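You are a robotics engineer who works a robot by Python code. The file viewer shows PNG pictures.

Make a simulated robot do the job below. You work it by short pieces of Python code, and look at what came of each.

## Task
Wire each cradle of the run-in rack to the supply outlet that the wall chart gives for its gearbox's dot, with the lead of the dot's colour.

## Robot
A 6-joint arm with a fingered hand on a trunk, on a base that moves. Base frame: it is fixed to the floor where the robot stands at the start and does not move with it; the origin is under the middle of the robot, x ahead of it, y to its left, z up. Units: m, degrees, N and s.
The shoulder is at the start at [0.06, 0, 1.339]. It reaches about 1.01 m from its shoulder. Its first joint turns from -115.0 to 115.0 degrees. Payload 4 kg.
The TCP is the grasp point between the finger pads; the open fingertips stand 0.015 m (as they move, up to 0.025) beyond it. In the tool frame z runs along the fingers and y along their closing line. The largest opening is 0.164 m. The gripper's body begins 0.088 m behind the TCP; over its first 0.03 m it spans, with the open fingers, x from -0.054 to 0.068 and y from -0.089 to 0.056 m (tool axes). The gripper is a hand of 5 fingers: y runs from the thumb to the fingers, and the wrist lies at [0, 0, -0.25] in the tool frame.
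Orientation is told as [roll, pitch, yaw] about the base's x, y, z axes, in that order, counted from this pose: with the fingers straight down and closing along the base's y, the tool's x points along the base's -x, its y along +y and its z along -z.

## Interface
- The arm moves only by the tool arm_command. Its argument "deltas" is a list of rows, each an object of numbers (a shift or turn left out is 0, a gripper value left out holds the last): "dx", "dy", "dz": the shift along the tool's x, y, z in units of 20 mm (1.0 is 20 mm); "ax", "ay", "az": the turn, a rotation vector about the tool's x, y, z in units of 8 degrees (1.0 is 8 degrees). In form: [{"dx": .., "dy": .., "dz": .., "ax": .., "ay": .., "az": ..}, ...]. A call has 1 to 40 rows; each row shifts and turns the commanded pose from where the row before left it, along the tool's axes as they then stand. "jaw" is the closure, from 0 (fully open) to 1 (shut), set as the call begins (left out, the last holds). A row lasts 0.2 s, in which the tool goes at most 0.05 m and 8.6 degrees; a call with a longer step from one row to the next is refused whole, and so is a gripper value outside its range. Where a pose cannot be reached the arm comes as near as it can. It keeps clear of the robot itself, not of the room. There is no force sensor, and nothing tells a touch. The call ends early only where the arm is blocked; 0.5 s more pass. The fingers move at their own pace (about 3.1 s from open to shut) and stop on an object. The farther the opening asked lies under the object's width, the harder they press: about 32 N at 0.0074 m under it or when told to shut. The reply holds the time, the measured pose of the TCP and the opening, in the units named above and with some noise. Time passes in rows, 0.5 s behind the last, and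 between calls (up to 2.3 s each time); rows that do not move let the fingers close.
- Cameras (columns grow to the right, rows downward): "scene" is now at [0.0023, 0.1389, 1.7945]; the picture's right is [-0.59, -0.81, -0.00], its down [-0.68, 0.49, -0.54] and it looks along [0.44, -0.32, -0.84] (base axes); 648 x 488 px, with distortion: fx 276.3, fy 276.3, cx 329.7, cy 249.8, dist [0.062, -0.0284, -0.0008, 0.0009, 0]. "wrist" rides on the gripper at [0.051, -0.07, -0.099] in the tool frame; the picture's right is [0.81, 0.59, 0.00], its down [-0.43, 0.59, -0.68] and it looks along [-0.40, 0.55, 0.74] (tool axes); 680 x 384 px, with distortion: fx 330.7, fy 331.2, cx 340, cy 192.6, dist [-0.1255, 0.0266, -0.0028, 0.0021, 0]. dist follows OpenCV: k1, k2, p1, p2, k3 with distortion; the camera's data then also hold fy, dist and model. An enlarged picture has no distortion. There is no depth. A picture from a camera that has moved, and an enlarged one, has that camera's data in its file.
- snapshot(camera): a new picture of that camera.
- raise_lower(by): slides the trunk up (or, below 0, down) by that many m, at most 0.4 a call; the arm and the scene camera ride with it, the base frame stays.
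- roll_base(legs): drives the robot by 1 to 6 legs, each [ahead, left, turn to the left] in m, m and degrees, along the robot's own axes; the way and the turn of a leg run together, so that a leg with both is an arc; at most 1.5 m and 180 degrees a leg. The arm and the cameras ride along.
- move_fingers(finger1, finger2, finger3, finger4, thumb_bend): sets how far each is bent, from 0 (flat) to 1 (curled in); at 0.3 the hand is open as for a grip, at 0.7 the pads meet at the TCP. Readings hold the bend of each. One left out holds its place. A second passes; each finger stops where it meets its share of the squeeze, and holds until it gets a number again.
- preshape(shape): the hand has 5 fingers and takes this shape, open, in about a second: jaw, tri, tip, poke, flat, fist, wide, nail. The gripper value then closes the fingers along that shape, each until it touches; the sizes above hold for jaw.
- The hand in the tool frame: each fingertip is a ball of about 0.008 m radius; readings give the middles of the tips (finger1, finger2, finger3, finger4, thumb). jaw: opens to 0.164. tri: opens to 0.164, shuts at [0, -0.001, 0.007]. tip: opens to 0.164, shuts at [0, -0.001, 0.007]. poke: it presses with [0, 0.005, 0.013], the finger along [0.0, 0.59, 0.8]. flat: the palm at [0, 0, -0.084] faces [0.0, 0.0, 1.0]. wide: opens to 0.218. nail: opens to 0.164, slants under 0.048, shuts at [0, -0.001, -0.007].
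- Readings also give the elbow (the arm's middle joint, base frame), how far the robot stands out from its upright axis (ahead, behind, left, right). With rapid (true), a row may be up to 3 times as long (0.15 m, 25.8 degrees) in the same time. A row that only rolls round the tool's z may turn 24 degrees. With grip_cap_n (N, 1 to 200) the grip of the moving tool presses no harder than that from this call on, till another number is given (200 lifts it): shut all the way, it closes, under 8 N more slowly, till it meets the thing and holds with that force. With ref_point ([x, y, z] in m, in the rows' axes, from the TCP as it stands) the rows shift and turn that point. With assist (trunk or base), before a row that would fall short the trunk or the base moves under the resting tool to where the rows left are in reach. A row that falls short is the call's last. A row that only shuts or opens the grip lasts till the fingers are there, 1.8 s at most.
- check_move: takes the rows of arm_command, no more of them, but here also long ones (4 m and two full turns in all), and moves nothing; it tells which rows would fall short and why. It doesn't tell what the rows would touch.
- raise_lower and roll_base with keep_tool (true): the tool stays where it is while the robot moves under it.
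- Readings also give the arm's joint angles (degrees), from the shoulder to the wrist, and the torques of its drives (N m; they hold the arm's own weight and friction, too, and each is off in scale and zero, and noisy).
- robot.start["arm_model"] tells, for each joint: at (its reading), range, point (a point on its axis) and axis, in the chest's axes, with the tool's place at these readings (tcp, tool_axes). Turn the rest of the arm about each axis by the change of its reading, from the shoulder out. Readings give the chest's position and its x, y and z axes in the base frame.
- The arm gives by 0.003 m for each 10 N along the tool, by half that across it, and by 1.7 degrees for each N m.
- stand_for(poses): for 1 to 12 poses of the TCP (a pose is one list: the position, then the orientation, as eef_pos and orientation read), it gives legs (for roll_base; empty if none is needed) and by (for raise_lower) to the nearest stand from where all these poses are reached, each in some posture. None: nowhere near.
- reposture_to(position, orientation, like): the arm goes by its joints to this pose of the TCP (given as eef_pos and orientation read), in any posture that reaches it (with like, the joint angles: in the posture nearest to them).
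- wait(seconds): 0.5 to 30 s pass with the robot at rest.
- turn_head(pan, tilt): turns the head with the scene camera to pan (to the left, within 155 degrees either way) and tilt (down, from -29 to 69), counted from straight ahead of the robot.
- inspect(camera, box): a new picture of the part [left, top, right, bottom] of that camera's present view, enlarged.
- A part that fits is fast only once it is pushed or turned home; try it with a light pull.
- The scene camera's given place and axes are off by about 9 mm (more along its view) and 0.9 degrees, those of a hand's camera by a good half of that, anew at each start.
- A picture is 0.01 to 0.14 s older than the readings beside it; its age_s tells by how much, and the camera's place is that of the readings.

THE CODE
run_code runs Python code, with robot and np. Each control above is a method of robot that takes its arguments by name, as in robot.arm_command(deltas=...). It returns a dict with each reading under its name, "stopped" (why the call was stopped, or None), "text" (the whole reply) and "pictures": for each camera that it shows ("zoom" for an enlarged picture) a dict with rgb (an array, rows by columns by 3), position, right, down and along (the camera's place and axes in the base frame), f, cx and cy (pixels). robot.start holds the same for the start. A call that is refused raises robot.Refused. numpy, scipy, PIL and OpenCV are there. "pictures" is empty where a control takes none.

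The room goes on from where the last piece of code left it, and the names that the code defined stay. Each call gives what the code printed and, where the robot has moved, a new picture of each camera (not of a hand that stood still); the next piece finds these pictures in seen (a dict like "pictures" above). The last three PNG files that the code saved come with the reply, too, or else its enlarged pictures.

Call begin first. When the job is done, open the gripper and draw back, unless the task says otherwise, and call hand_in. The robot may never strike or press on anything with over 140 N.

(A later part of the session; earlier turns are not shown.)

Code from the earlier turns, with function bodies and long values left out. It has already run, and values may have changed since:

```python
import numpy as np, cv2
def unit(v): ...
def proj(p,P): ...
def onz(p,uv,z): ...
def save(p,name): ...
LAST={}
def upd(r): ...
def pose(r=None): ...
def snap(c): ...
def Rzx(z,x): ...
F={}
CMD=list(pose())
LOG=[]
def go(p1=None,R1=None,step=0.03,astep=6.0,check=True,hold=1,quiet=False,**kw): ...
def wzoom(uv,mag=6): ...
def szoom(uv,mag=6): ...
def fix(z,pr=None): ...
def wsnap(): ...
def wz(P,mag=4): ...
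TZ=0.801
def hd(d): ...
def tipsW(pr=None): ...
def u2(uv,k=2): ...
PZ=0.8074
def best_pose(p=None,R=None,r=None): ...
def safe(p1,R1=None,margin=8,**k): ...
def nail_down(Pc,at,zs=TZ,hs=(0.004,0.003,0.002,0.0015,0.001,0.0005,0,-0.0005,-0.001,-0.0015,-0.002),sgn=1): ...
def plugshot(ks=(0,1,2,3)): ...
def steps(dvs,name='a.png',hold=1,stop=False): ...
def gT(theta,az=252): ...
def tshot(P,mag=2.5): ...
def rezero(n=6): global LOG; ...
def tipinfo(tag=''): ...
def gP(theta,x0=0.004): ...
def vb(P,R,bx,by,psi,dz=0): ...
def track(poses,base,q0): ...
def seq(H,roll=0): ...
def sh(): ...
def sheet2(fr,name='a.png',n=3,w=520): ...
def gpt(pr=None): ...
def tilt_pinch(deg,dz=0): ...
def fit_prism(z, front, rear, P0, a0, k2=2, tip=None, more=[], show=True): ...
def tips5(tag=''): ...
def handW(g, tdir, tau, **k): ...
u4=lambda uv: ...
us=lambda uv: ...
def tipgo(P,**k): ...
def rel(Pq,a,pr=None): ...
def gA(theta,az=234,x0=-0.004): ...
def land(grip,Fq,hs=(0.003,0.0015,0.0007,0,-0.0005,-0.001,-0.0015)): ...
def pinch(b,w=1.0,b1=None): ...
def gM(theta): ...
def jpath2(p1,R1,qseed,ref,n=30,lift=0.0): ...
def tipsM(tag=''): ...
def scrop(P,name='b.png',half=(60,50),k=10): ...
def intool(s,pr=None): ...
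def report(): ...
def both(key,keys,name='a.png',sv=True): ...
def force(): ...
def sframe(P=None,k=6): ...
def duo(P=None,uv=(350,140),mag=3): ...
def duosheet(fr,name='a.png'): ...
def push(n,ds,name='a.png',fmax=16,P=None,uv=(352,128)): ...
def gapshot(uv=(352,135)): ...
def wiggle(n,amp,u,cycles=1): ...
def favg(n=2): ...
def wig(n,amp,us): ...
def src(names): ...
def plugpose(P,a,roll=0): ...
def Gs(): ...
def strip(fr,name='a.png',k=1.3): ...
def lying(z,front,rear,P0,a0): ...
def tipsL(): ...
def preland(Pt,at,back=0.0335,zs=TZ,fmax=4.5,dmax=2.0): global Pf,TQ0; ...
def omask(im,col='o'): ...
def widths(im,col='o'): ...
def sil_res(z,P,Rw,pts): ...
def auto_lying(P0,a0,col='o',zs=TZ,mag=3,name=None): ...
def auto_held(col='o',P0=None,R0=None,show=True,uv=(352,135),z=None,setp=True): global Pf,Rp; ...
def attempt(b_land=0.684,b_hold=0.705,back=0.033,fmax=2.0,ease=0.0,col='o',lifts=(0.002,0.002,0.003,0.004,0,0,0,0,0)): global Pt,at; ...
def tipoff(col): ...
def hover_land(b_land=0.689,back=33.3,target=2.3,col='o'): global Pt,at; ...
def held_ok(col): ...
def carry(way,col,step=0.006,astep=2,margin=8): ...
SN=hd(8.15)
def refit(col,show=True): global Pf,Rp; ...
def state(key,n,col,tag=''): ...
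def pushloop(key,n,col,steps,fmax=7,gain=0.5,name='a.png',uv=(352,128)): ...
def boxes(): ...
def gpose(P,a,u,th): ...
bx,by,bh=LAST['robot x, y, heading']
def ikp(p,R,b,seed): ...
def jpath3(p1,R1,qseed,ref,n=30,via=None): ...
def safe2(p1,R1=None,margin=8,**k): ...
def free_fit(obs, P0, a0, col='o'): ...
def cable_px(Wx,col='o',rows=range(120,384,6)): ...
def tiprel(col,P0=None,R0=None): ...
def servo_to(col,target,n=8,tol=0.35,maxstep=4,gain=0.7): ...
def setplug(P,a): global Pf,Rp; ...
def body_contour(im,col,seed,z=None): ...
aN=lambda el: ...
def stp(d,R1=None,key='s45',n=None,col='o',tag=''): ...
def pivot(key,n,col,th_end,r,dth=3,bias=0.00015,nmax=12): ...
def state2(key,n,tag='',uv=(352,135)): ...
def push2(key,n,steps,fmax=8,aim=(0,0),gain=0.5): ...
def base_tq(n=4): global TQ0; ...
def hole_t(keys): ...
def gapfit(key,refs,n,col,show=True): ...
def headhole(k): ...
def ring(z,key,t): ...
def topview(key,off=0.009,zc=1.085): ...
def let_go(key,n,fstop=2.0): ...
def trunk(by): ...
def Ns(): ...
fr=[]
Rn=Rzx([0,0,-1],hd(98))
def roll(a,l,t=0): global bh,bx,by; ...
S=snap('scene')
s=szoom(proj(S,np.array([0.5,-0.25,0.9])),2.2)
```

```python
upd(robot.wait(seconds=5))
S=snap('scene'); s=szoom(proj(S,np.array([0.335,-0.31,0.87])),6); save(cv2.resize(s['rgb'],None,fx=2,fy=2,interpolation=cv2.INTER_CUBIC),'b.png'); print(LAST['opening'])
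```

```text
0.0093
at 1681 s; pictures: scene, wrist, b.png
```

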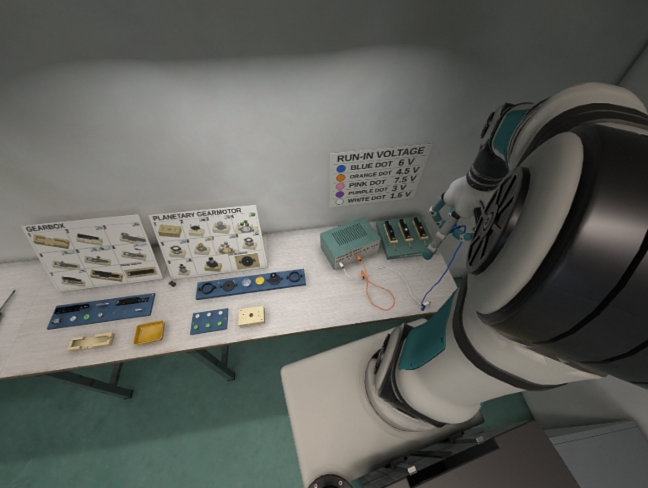

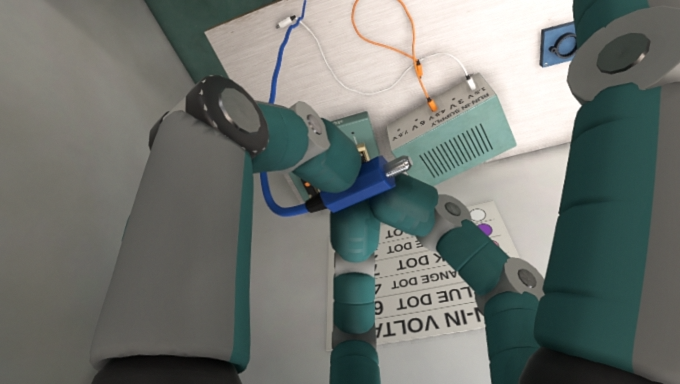

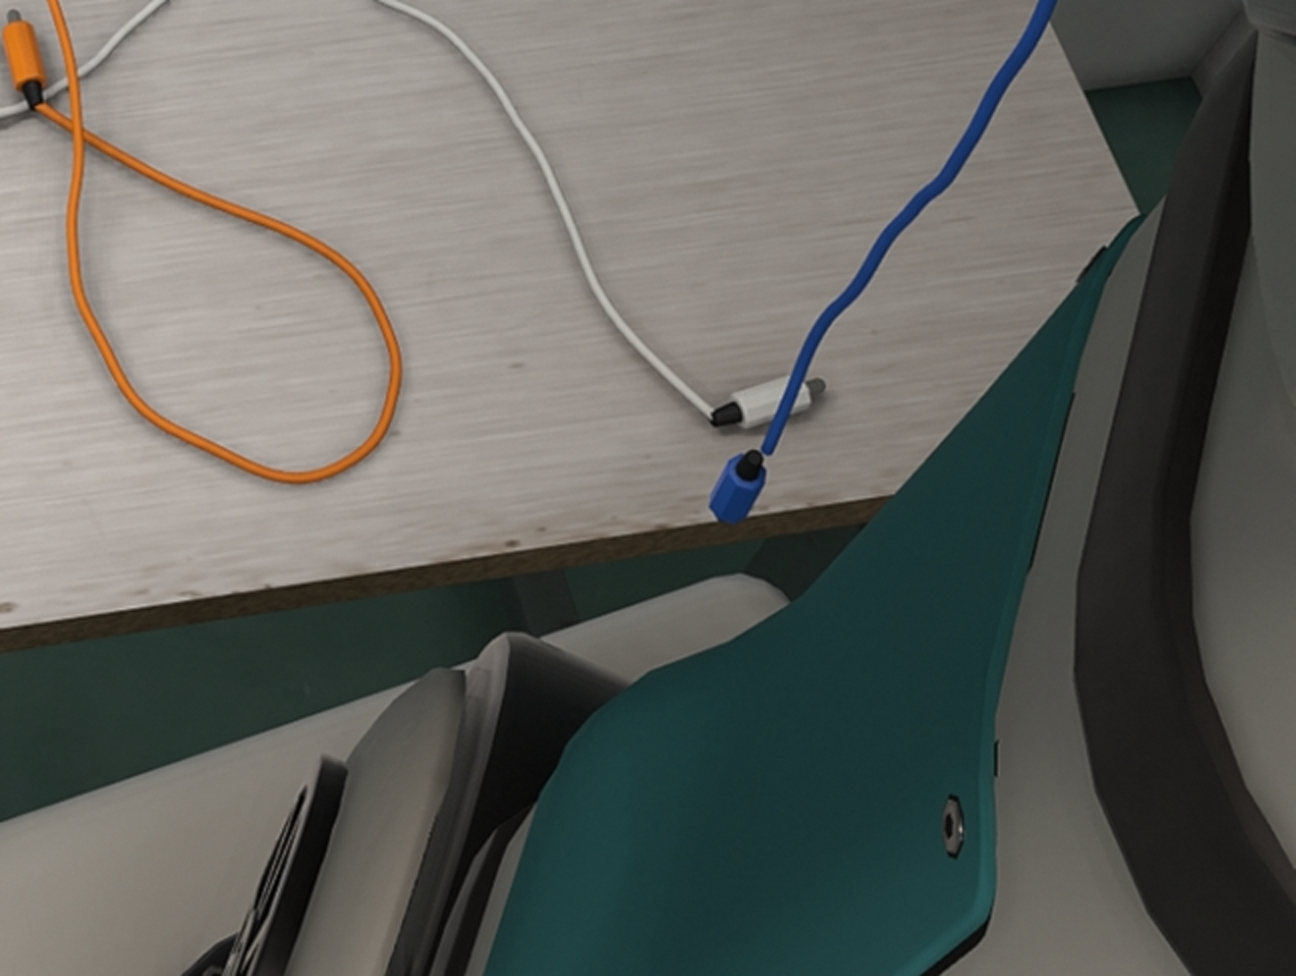

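```python
Ls=hd(98.15)
def SP(a,l,z): P=F['s15']+SN*a+Ls*l; P[2]=z; return P
path=[np.array([0.42,-0.275,1.40]),np.array([0.43,-0.275,1.35]),np.array([0.47,-0.27,1.30]),np.array([0.60,-0.245,1.18]),SP(0.04,-0.105,1.125)]
print(track([(p,Rn) for p in path+[SP(0.08,-0.06,1.06),SP(0.085,0.0,0.99),SP(0.075,0.06,0.94)]],(bx,by,bh),LAST['joint angles']))
go(path[0],Rn,step=0.008,hold=1,quiet=True); upd(robot.wait(seconds=2))
for p in path[1:]: safe(p,Rn,step=0.008,hold=0,quiet=True)
go(hold=2); print(LAST['opening'])
S=snap('scene'); s=szoom(proj(S,np.array([0.58,-0.22,0.9])),3); save(cv2.resize(s['rgb'],None,fx=2,fy=2,interpolation=cv2.INTER_CUBIC),'b.png')
```

```text
[([37, 2, 0, 115, 0, 63, -45], 0.0), ([36, 7, 0, 117, 0, 56, -44], 0.0), ([33, 15, 0, 114, 0, 51, -40], 0.0), ([24, 40, 0, 95, 0, 45, -31], 0.0), ([18, 58, 0, 71, 0, 51, -26], 0.0), ([13, 68, 0, 61, 0, 50, -21], 0.0), ([8, 75, 0, 60, 0, 45, -16], 0.0), ([3, 79, 0, 62, 0, 40, -11], 0.0)]
t 1704.5 err mm [-1.1 -2.1 -0.9] deg [ 0.21 -0.07  0.2 ] q [17.9, 57.6, 0.0, 71.4, 0.4, 50.8, -26.2] chest [0.016, -0.0195, 1.4435]
0.0097
at 1705 s; pictures: scene, wrist, b.png
```

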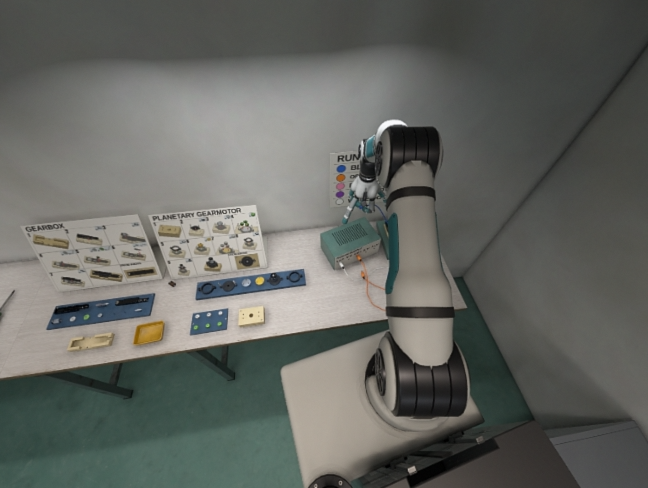

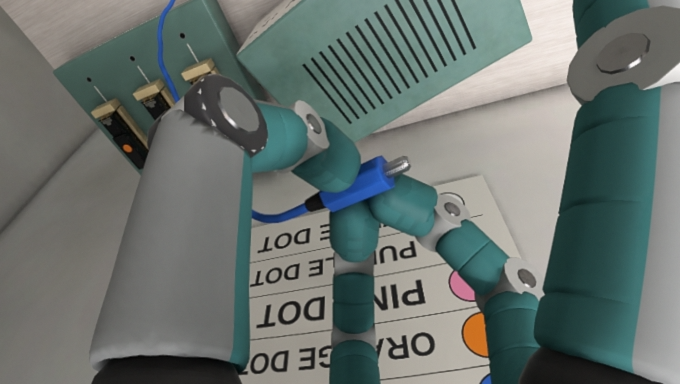

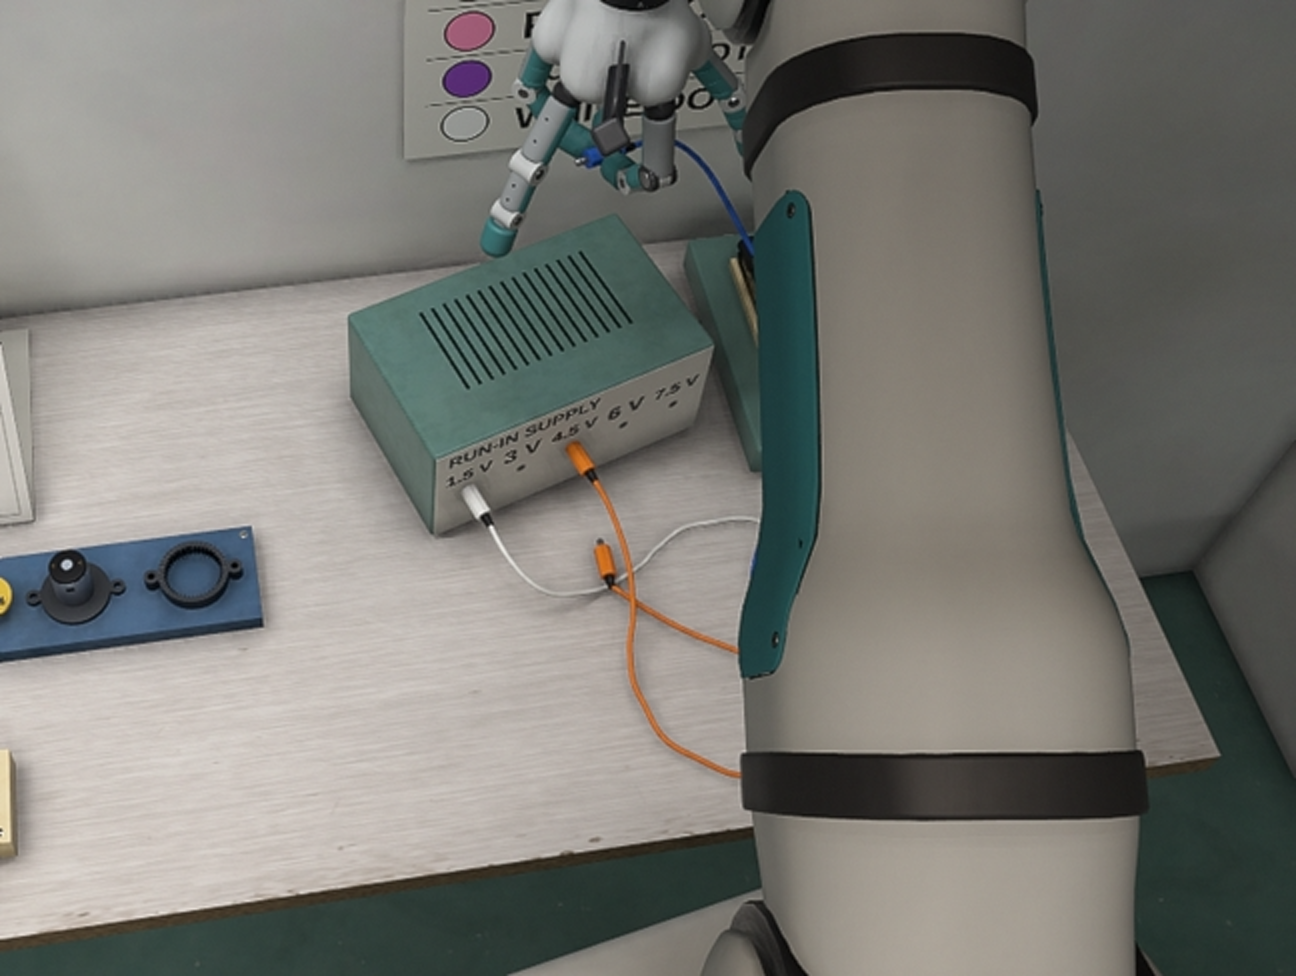

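```python
safe(SP(0.04,-0.03,1.115),Rn,step=0.008,hold=1,quiet=True); w1_=wsnap()
safe(SP(0.085,-0.02,1.04),Rn,step=0.008,hold=2); print(LAST['opening'])
S=snap('scene'); s=szoom(proj(S,np.array([0.62,-0.2,0.9])),3.5); save(cv2.resize(s['rgb'],None,fx=2,fy=2,interpolation=cv2.INTER_CUBIC),'b.png')
```

```text
t 1710.0 err mm [-1.5 -1.4  0.5] deg [ 0.21 -0.07  0.2 ] q [9.7, 68.7, 0.0, 63.8, 0.4, 47.3, -17.9] chest [0.0177, -0.0198, 1.444]
0.0092
at 1710 s; pictures: scene, wrist, b.png
```

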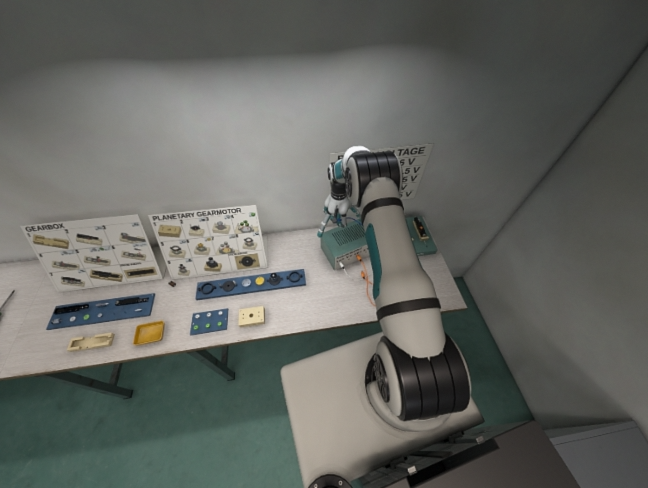

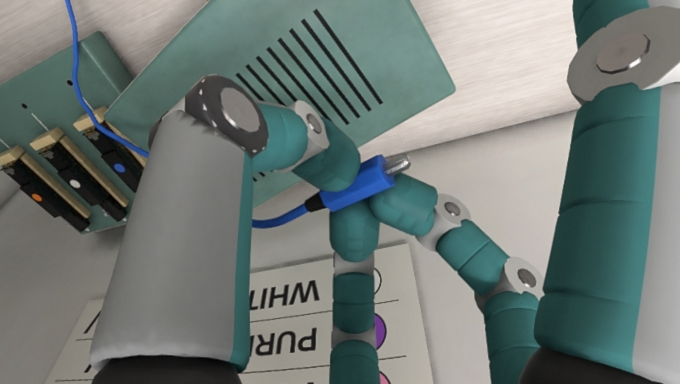

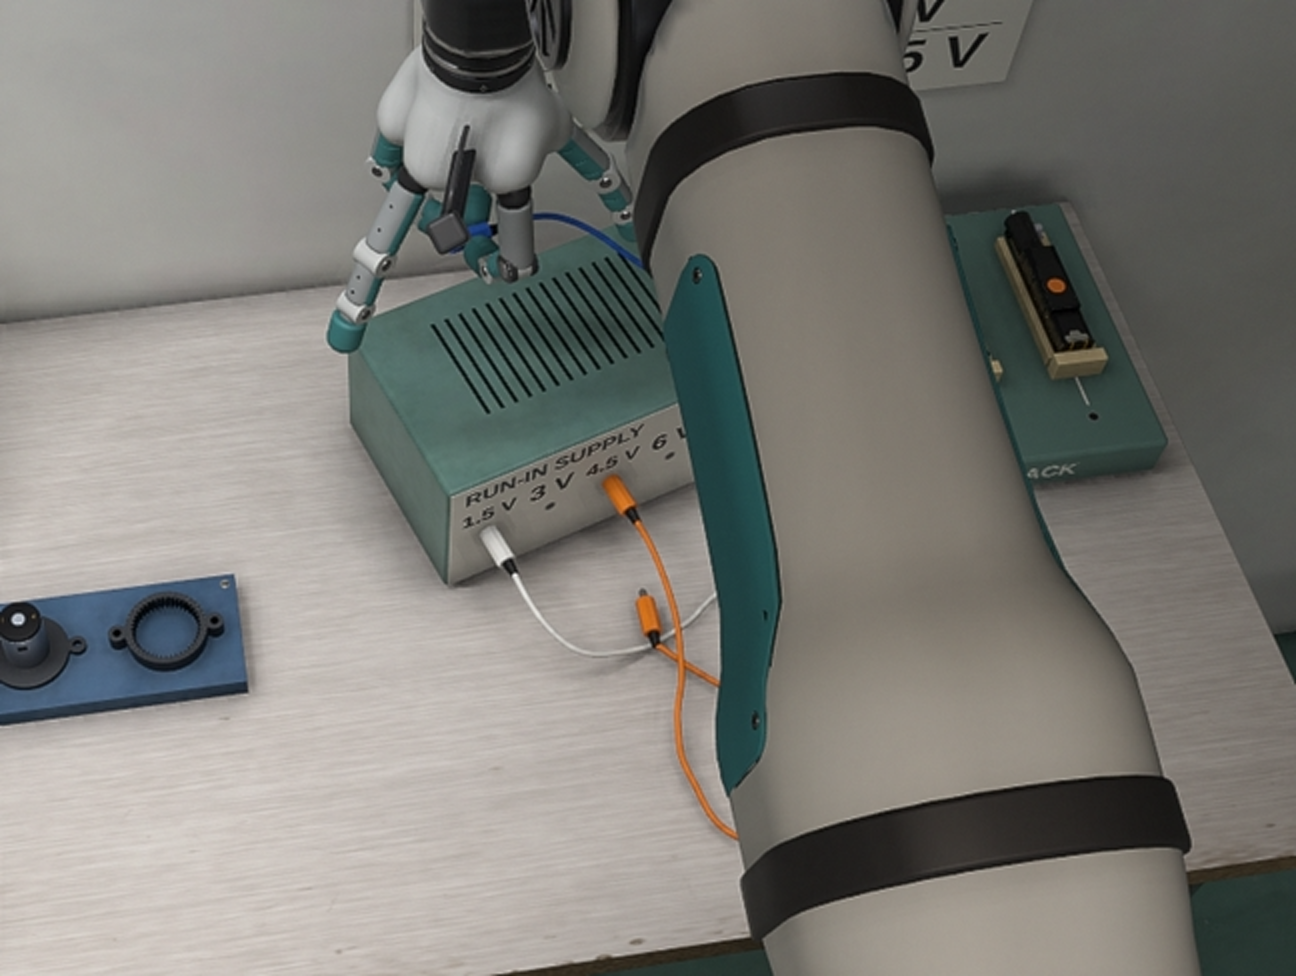

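```python
W=wsnap()
for uv in ((455,90),(413,2),(107,113)):
    X=onz(W,uv,0.9135); print(((X-F['s15'])@SN*1000).round(1),((X-F['s15'])@Ls*1000).round(1))
def Rt(t): 
    x=Ls*np.cos(np.radians(t))-np.array([0,0,np.sin(np.radians(t))]); z=np.array([0,0,-np.cos(np.radians(t))])-Ls*np.sin(np.radians(t)); return Rzx(z,x)
E0=0.029
def over(d,t,zc=0.917): return SP(0.07,E0+d*np.cos(np.radians(t)),zc-d*np.sin(np.radians(t)))
print(track([(SP(0.08,0.035,0.985),Rt(5)),(over(0.043,22)+[0,0,0.03],Rt(18)),(over(0.043,22),Rt(22))],(bx,by,bh),LAST['joint angles']))
go(SP(0.08,0.035,0.985),Rt(5),step=0.008,astep=3,hold=0,quiet=True)
go(over(0.043,22)+[0,0,0.03],Rt(20),step=0.006,astep=3,hold=2); print(LAST['opening'],(tipsW(pose())-F['s15'])@np.array([SN,Ls,[0,0,1]]).T+[0,0,0.854])
S=snap('scene'); s=szoom(proj(S,SP(0.06,0,0.92)),5); save(cv2.resize(s['rgb'],None,fx=2,fy=2,interpolation=cv2.INTER_CUBIC),'b.png')
```

```text
148.9 29.0
78.1 31.6
2.2 -202.1
[([3, 73, 0, 66, -7, 41, -5], 0.0), ([-5, 79, 0, 65, -29, 39, 20], 0.0), ([-6, 85, 0, 60, -35, 41, 26], 0.0)]
t 1715.3 err mm [-1.8 -2.7  0.2] deg [ 0.01 -0.09 -0.02] q [-5.3, 79.1, 0.0, 65.2, -32.5, 39.5, 23.6] chest [0.0168, -0.0192, 1.4449]
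0.0085 [[ 0.0375  0.154   0.896 ]
 [ 0.0791  0.0761  0.9351]
 [ 0.0796  0.0623  0.9398]
 [ 0.0375 -0.022   0.9594]
 [ 0.0553  0.0683  0.9375]]
at 1715 s; pictures: scene, wrist, b.png
```

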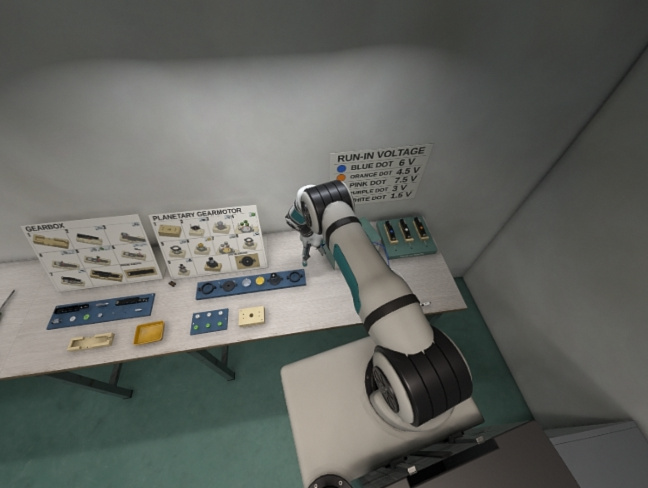

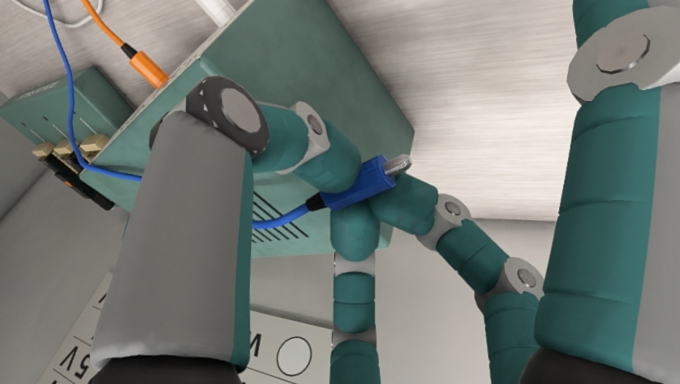

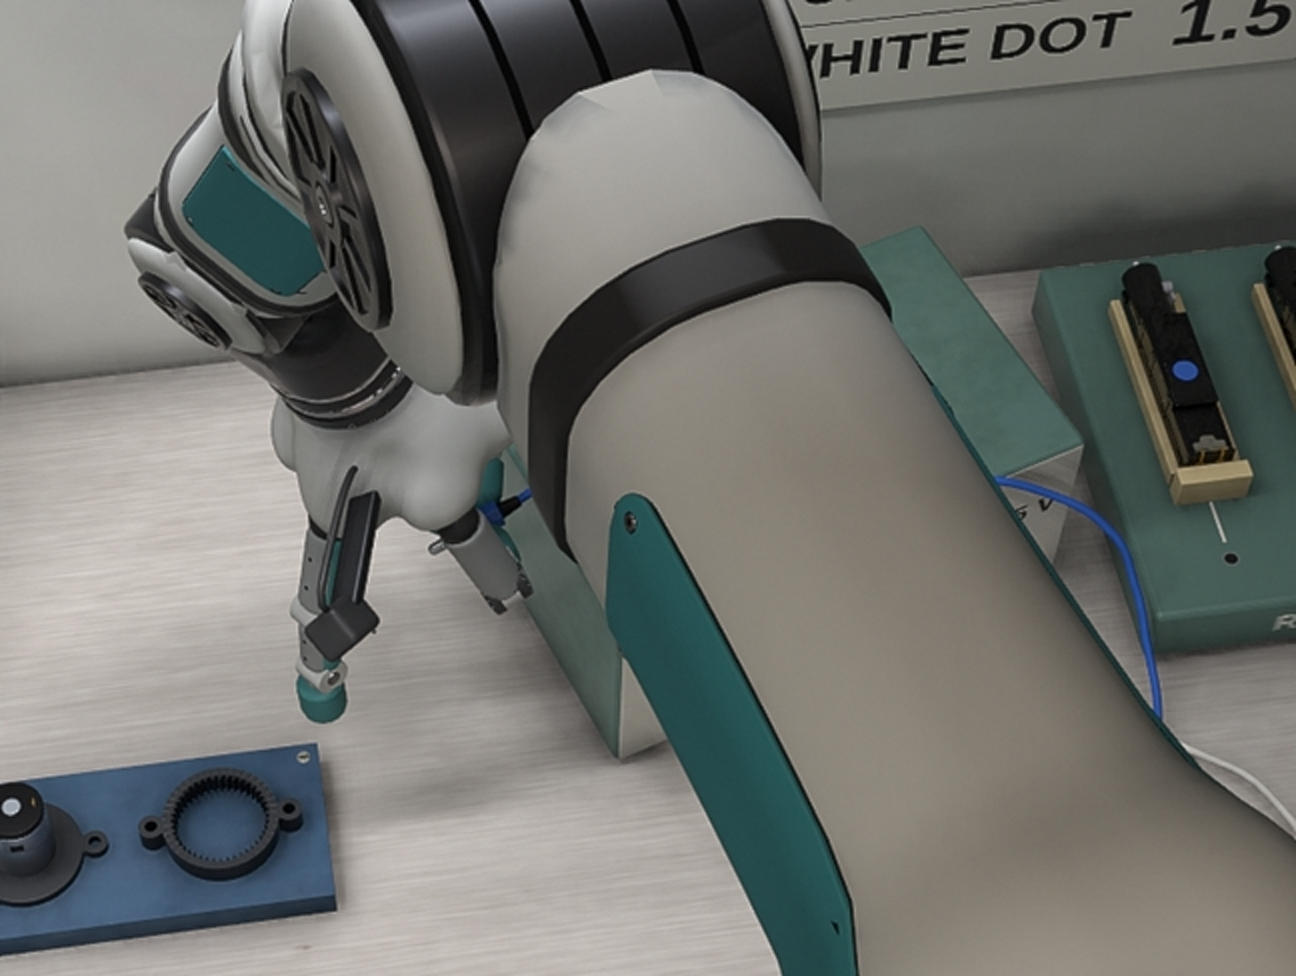

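```python
go(over(0.042,22)+[0,0,0.001],Rt(22),step=0.004,astep=2,hold=2,quiet=True); fr=[Ns()]
upd(robot.arm_command(deltas=[{}]*6,jaw=0.8)); fr.append(Ns())
go(CMD[0]+[0,0,0.03]+Ls*0.01,step=0.006,hold=2,quiet=True); fr.append(Ns()); strip(fr,k=1.2)
```

```text
at 1722 s; pictures: scene, wrist, a.png
```

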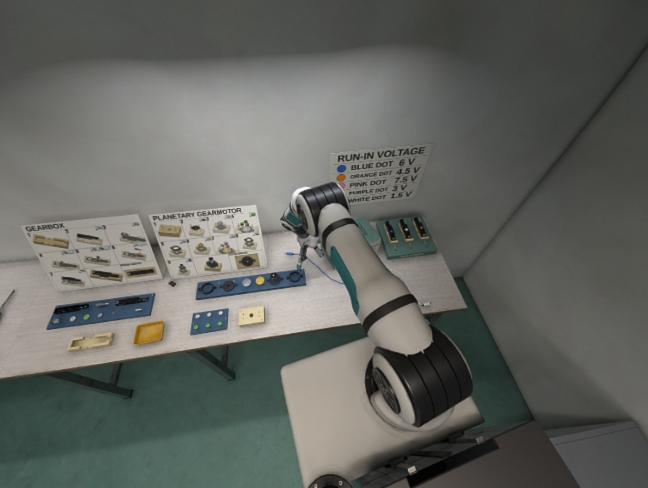

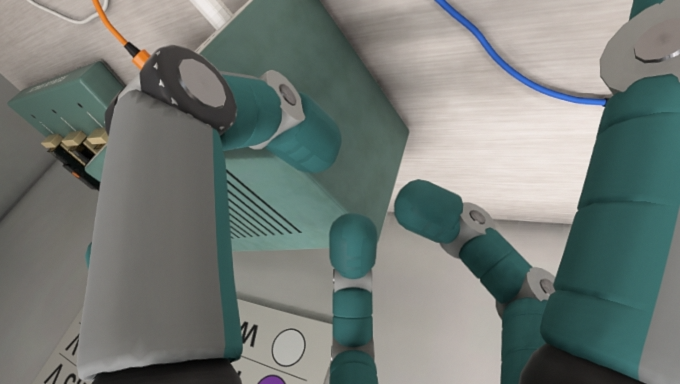

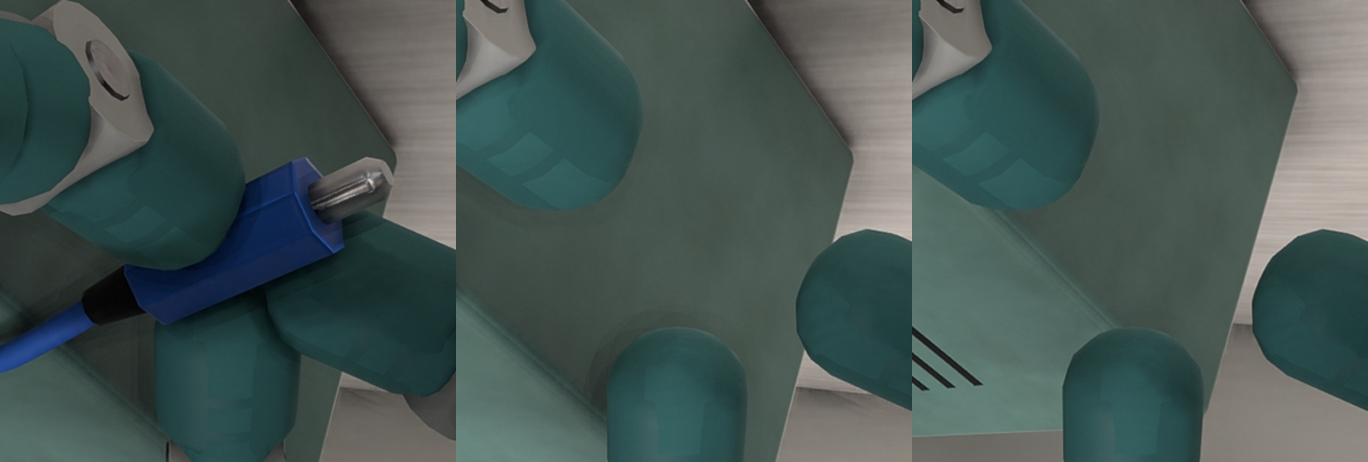

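```python
go(np.array([0.60,-0.05,1.08]),Rt(0),step=0.02,astep=4,hold=0,quiet=True)
go(np.array([0.33,-0.30,1.15]),Rzx([0,0,-1],hd(30)),step=0.03,astep=6,hold=1)
upd(robot.turn_head(pan=-5,tilt=58))
S=snap('scene'); s=szoom(proj(S,np.array([0.60,-0.08,0.82])),3.0); save(cv2.resize(s['rgb'],None,fx=2,fy=2,interpolation=cv2.INTER_CUBIC),'b.png')
```

```text
t 1727.3 err mm [-2.9 -0.7 -0.3] deg [ 0.27 -0.07  0.1 ] q [48.5, 23.4, 0.0, 132.2, 0.6, 24.5, 11.0] chest [0.0151, -0.0208, 1.4442]
at 1728 s; pictures: scene, wrist, b.png
```

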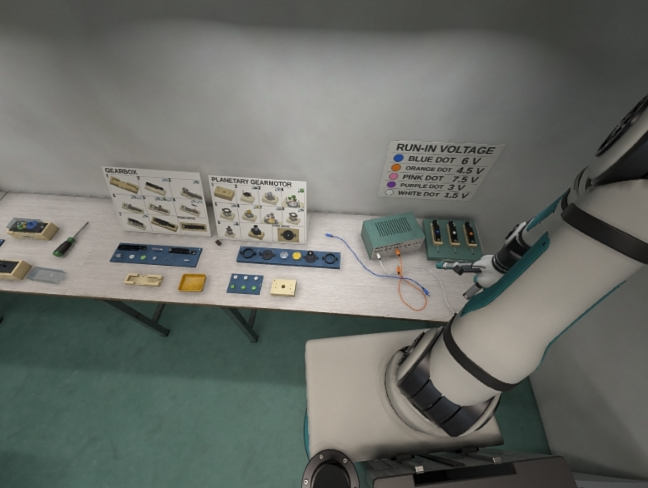

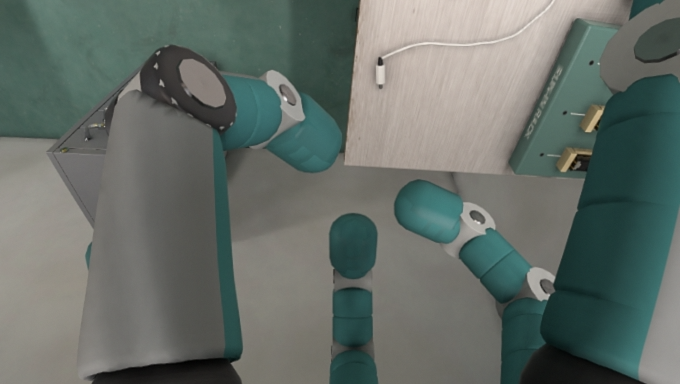

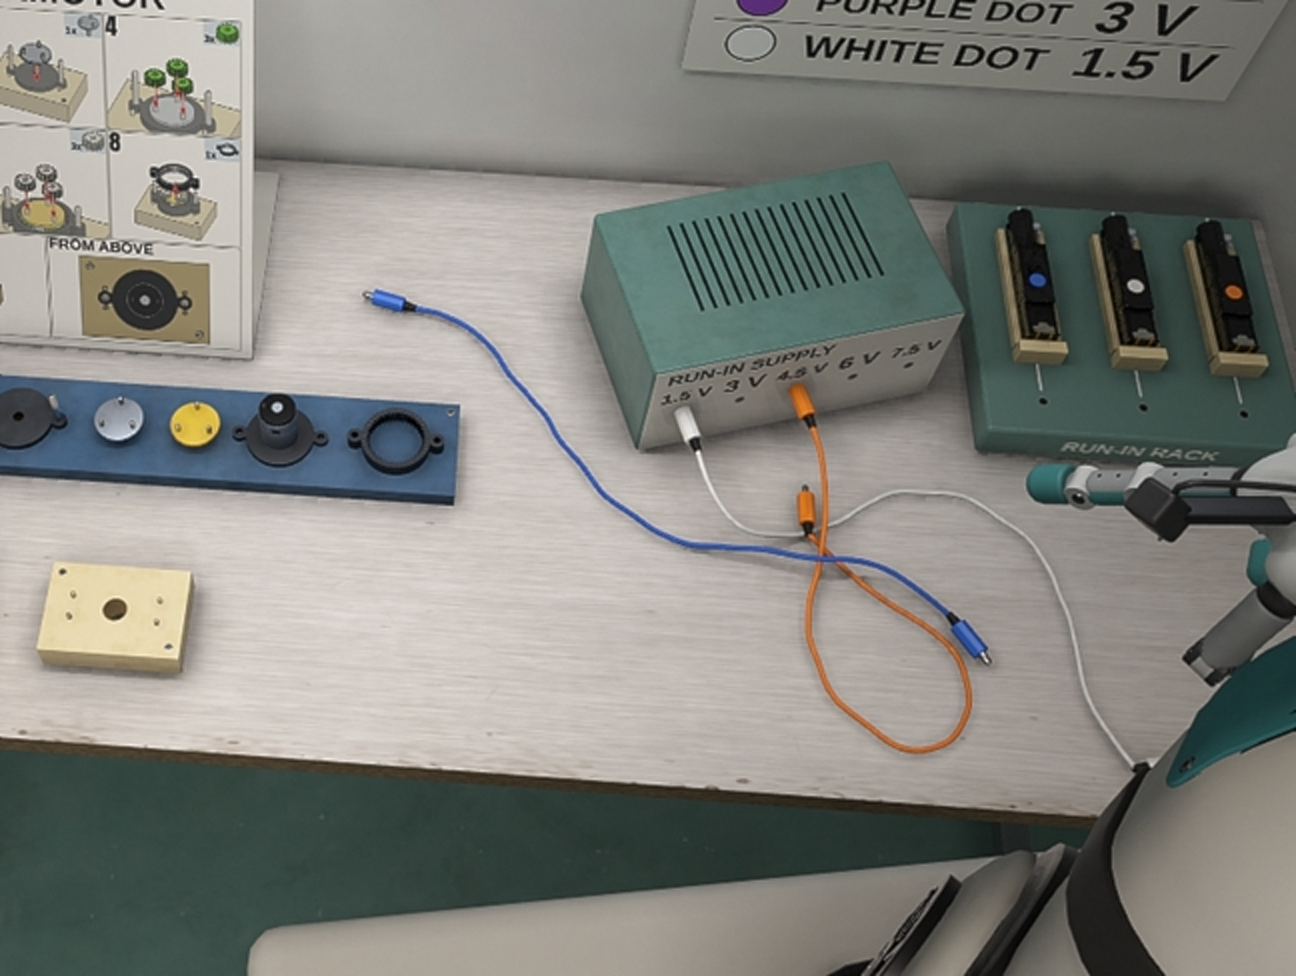

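```python
Bt=onz(s,u2((987,660),2),PZ); Br=onz(s,u2((950,618),2),PZ); print(Bt,Br, onz(s,u2((685,410),2),0.854)-F['s15'])
trunk(-0.25)
aB=unit(Bt-Br); MB=(Bt+Br)/2-(onz(s,u2((685,410),2),0.854)-F['s15'])*[1,1,0]
Rn=Rzx([0,0,-1],-aB)
go(MB+[0,0,0.12],Rn,step=0.025,hold=0,quiet=True); go(MB+[0,0,0.055],Rn,step=0.015,hold=2); go(hold=2,quiet=True); go(hold=2,quiet=True)
W=wsnap(); z=fix(wzoom(proj(W,MB),2)); save(cv2.resize(z['rgb'],None,fx=2,fy=2,interpolation=cv2.INTER_CUBIC),'a.png')
```

```text
[ 0.4528 -0.2934  0.8074] [ 0.4863 -0.2758  0.8074] [-0.0044  0.013  -0.    ]
None [0.3278, -0.3033, 0.9012] [0.1938, -0.156, 1.5052] [0.0142, -0.0199, 1.1963] [0.405, 0.335, 0.308, 0.362]
t 1735.7 err mm [-1.4  0.9 -1.8] deg [-0.19  0.35 -0.09] q [35.1, 39.4, 0.0, 111.4, -0.4, 29.4, 28.0] chest [0.0156, -0.021, 1.1971]
at 1737 s; pictures: scene, wrist, a.png
```

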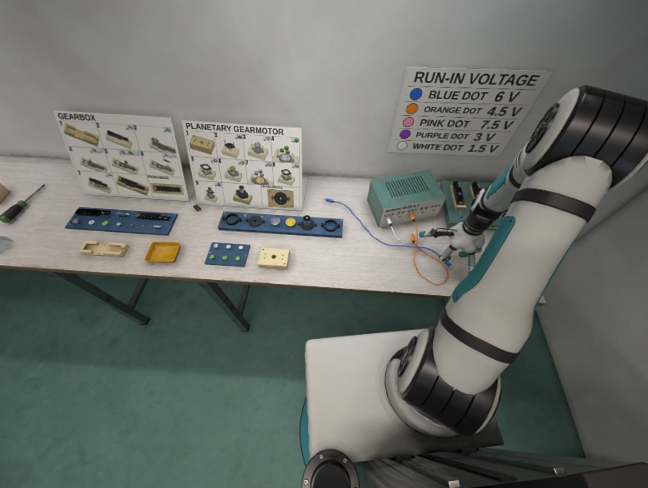

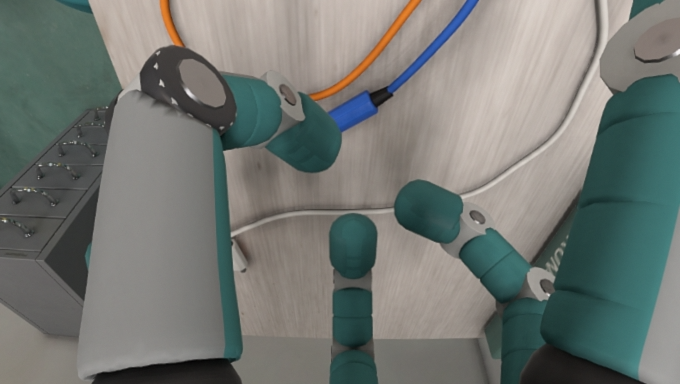

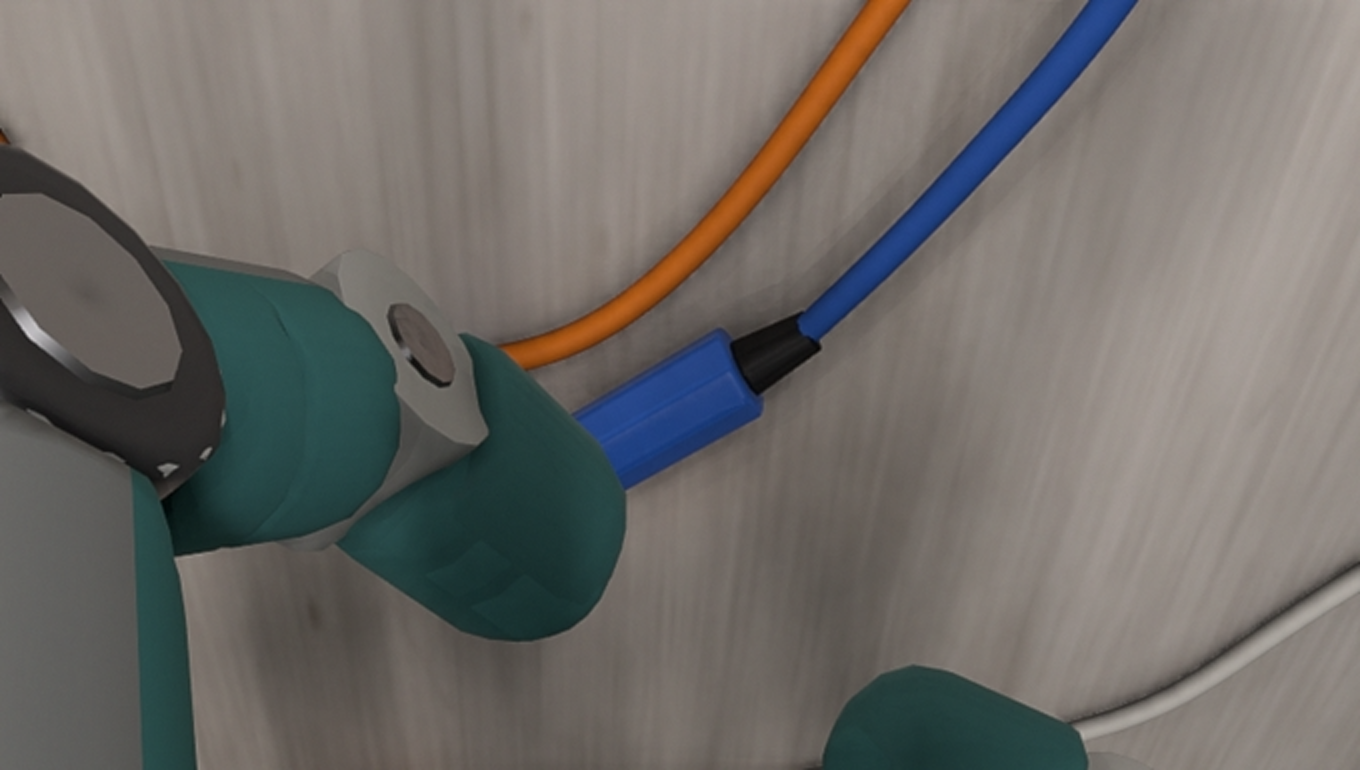

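```python
Re=onz(z,u2((810,332),2),PZ); 
e1=onz(z,u2((575,412),2),PZ+0.003); e2=onz(z,u2((722,328),2),PZ+0.003); e3=onz(z,u2((627,488),2),PZ+0.003); e4=onz(z,u2((762,416),2),PZ+0.003)
aB=unit(unit(e1-e2)+unit(e3-e4)); PB=Re+aB*0.036; print(PB,np.degrees(np.arctan2(aB[1],aB[0])))
Rn=Rzx([0,0,-1],-aB); MB=PB-aB*0.013
for uv in ((505,357),(560,348),(620,315),(680,262)): print(((onz(z,u2(uv,2),TZ+0.002)-MB)@Rn*1000).round(1))
print(LAST['fingertips'])
th_y=LAST['fingertips'][4][1]; off=best_pose()[0]-CMD[0]; off[2]=0
P0_=MB+Rn[:,1]*(-0.0175-th_y)-off; P0_[2]=TZ+0.0055
go(P0_+[0,0,0.015],Rn,step=0.008,hold=1,quiet=True); go(P0_,Rn,step=0.004,hold=2,quiet=True); fr=[Ns()]; print(pose()[0][2]-TZ)
go(P0_+Rn[:,1]*0.016,Rn,step=0.002,hold=2,quiet=True); fr.append(Ns())
go(CMD[0]-Rn[:,1]*0.004+[0,0,0.012],Rn,step=0.003,hold=3,quiet=True); go(hold=2,quiet=True); go(hold=2,quiet=True); strip(fr,'b.png',1.2)
z=wz(MB+Rn[:,1]*0.012,2.2); save(cv2.resize(z['rgb'],None,fx=2,fy=2,interpolation=cv2.INTER_CUBIC),'a.png')
```

```text
[ 0.4596 -0.3041  0.8074] -155.8391902459655
[-14.2 -16.5   4.4]
[ -7.1 -13.6   4.4]
[  2.2 -13.3   4.4]
[ 12.6 -15.3   4.4]
[[0.1124, -0.0369, -0.0112], [0.0142, 0.0197, -0.0077], [-0.0137, 0.0208, -0.0079], [-0.112, -0.0355, -0.0099], [-0.0004, -0.024, -0.0082]]
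0.0040000000000000036
at 1746 s; pictures: scene, wrist, b.png, a.png
```

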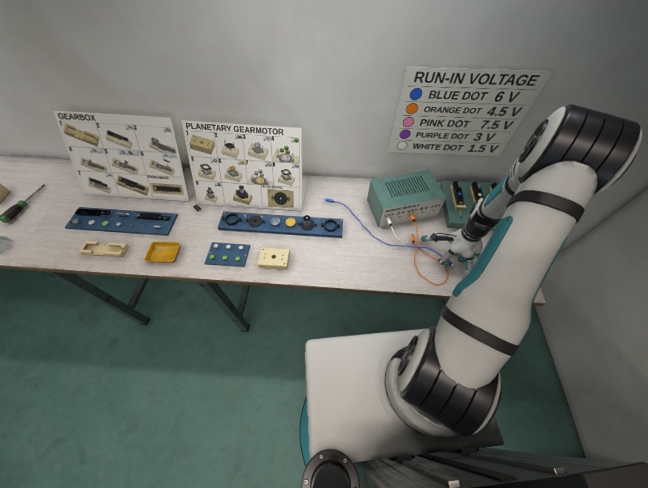

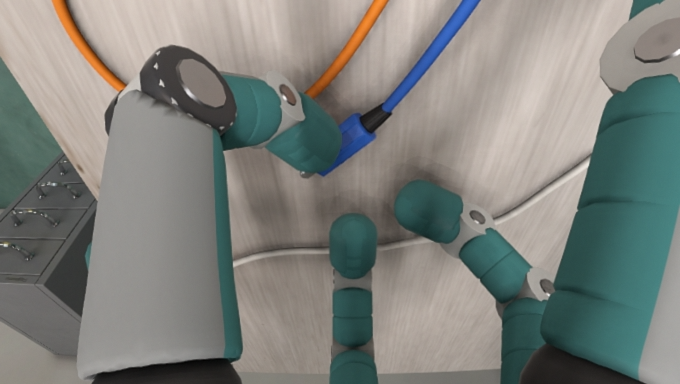

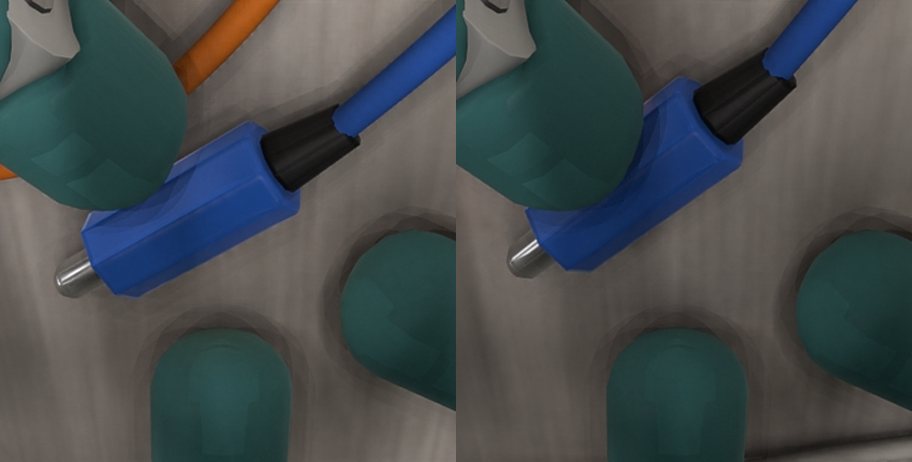

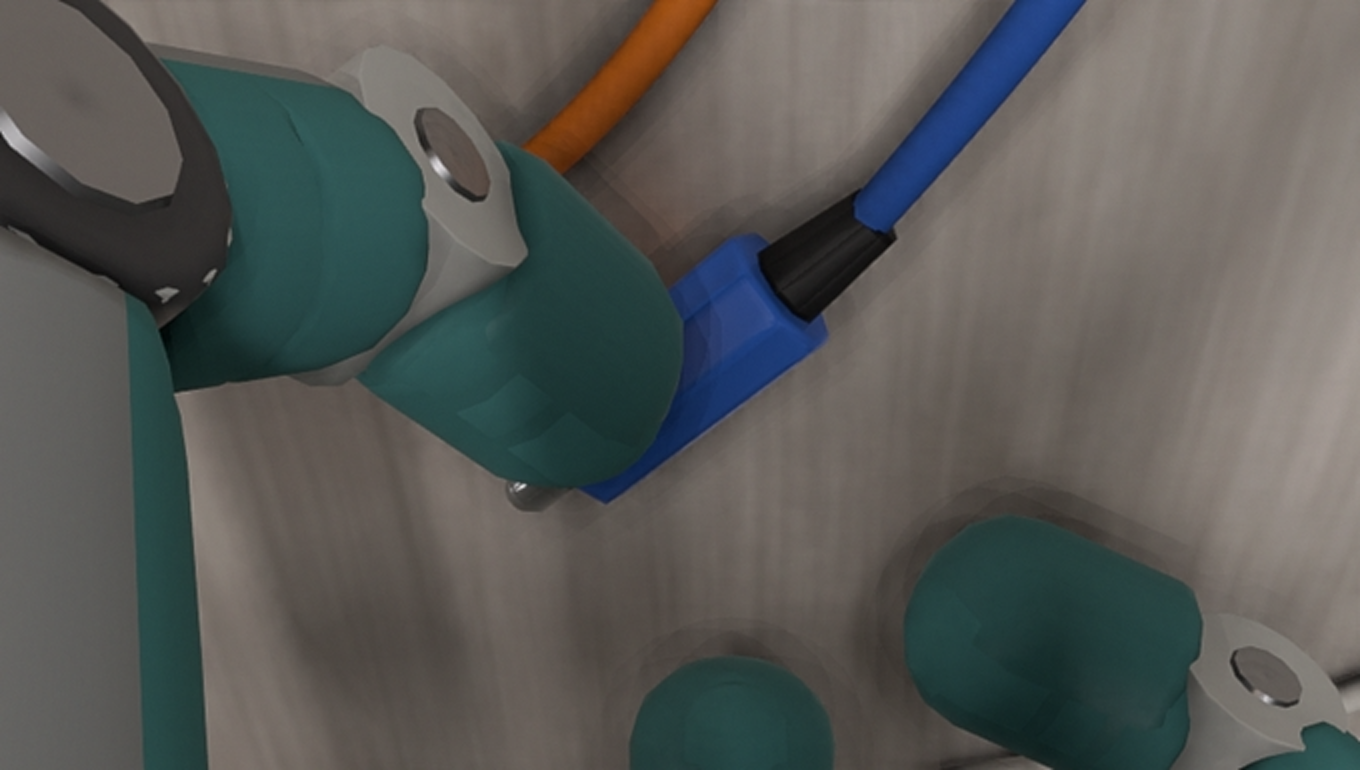

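```python
Re=onz(z,u2((876,214),2),PZ); Tp=onz(z,u2((520,496),2),PZ); aB=unit(Tp-Re); PB=Re+aB*0.036; print(np.linalg.norm(Tp-Re),np.degrees(np.arctan2(aB[1],aB[0]))); MB=PB-aB*0.013
o_=np.array([0.0044,-0.013,0])
for nm,uv,h in (('blue/or',(822,558),0.015),('wh/or',(826,526),0.006),('wh',(855,510),0.002),('wh2',(890,494),0.002),('blue',(865,563),0.015),('blue2',(905,582),0.012),('or',(860,582),0.002)): print(nm,(onz(s,u2(uv,2),TZ+h)+o_).round(3))
h0=np.degrees(np.arctan2(-aB[1],-aB[0]))
for dh in (0,-8,-15):
    R=Rzx([0,0,-1],hd(h0+dh)); print(dh,(MB+R@[0.112,-0.037,0]).round(3),(MB+R@[0.100,-0.033,0]).round(3),(MB+R@[-0.112,-0.037,0]).round(3))
```

```text
0.04486476462647276 -147.67017300870748
blue/or [ 0.541 -0.205  0.816]
wh/or [ 0.571 -0.217  0.807]
wh [ 0.584 -0.243  0.803]
wh2 [ 0.595 -0.272  0.803]
blue [ 0.534 -0.235  0.816]
blue2 [ 0.519 -0.262  0.813]
or [ 0.526 -0.233  0.803]
0 [ 0.551 -0.216  0.807] [ 0.543 -0.226  0.807] [ 0.362 -0.336  0.807]
-8 [ 0.563 -0.227  0.807] [ 0.554 -0.236  0.807] [ 0.359 -0.32   0.807]
-15 [ 0.572 -0.238  0.807] [ 0.562 -0.246  0.807] [ 0.359 -0.305  0.807]
at 1746 s; pictures: none, as the robot has not moved
```

```python
nail_down(MB,hd(h0-10),hs=(0.004,0.003,0.002,0.0015,0.001,0.0005,0,-0.0005,-0.001)); fr=[Ns()]; print(pose()[0][2]-TZ)
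upd(robot.arm_command(deltas=[{}]*8,jaw=0.975,grip_cap_n=5)); print(LAST['opening'],LAST['fingertips']); fr.append(Ns())
go(CMD[0]+[0,0,0.012],step=0.004,hold=1,quiet=True,check=False)
go(CMD[0]+[0,0,0.025],step=0.008,hold=2,quiet=True,check=False); print(LAST['opening'],LAST['fingertips']); fr.append(Ns())
strip(fr,k=1.2)
```

```text
t 1746.5 err mm [ 0.6  1.5 -2.8] deg [ 0.07  0.35 -0.23] q [35.6, 45.9, 0.0, 107.7, -0.3, 26.7, 32.8] chest [0.0158, -0.021, 1.1971]
[[0.0121, 0.0165, -0.0078], [-0.0118, 0.0161, -0.0078], [-0.0008, -0.0203, -0.008]] 0.0246
0.004 [-0.   1.5 -1.7] [[0.0121, 0.0165, -0.0078], [-0.0118, 0.0161, -0.0078], [-0.0008, -0.0203, -0.008]] -22.56 -7.36
0.003 [-0.2  1.7 -0.4] [[0.0121, 0.0165, -0.0078], [-0.0118, 0.0161, -0.0078], [-0.0008, -0.0203, -0.008]] -21.44 -6.85
0.002 [-0.3  1.7  0.3] [[0.0121, 0.0165, -0.0078], [-0.0118, 0.0161, -0.0078], [-0.0008, -0.0203, -0.008]] -21.03 -7.95
0.0015 [-0.7  0.7 -1. ] [[0.0121, 0.0165, -0.0078], [-0.0118, 0.0161, -0.0078], [-0.0008, -0.0203, -0.008]] -19.86 -7.06
0.001 [-0.7  0.8 -0.2] [[0.0121, 0.0165, -0.0078], [-0.0118, 0.0161, -0.0078], [-0.0008, -0.0203, -0.008]] -19.69 -6.87
0.0005 [-0.7  0.7  0.1] [[0.0121, 0.0165, -0.0078], [-0.0118, 0.0161, -0.0078], [-0.0008, -0.0203, -0.008]] -18.58 -6.88
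0 [-0.7  0.8  0.8] [[0.0121, 0.0165, -0.0078], [-0.0118, 0.0161, -0.0078], [-0.0008, -0.0203, -0.008]] -18.69 -6.18
-0.0005 [-0.6  0.6  1.4] [[0.0121, 0.0165, -0.0078], [-0.0118, 0.0161, -0.0078], [-0.0008, -0.0203, -0.008]] -18.11 -6.03
-0.001 [-0.6  0.6  1.9] [[0.0121, 0.0165, -0.0078], [-0.0118, 0.0161, -0.0078], [-0.0008, -0.0203, -0.008]] -18.48 -5.61
0.0008999999999999009
0.0139 [[0.1054, -0.0342, -0.0043], [0.0065, 0.0112, -0.0081], [-0.0084, 0.0113, -0.008], [-0.1047, -0.034, -0.0038], [-0.0005, -0.0147, -0.0094]]
0.0135 [[0.1011, -0.0328, -0.0012], [0.0072, 0.0105, -0.0082], [-0.0084, 0.0113, -0.008], [-0.0998, -0.0336, -0.0002], [0.0002, -0.015, -0.0075]]
at 1760 s; pictures: scene, wrist, a.png
```

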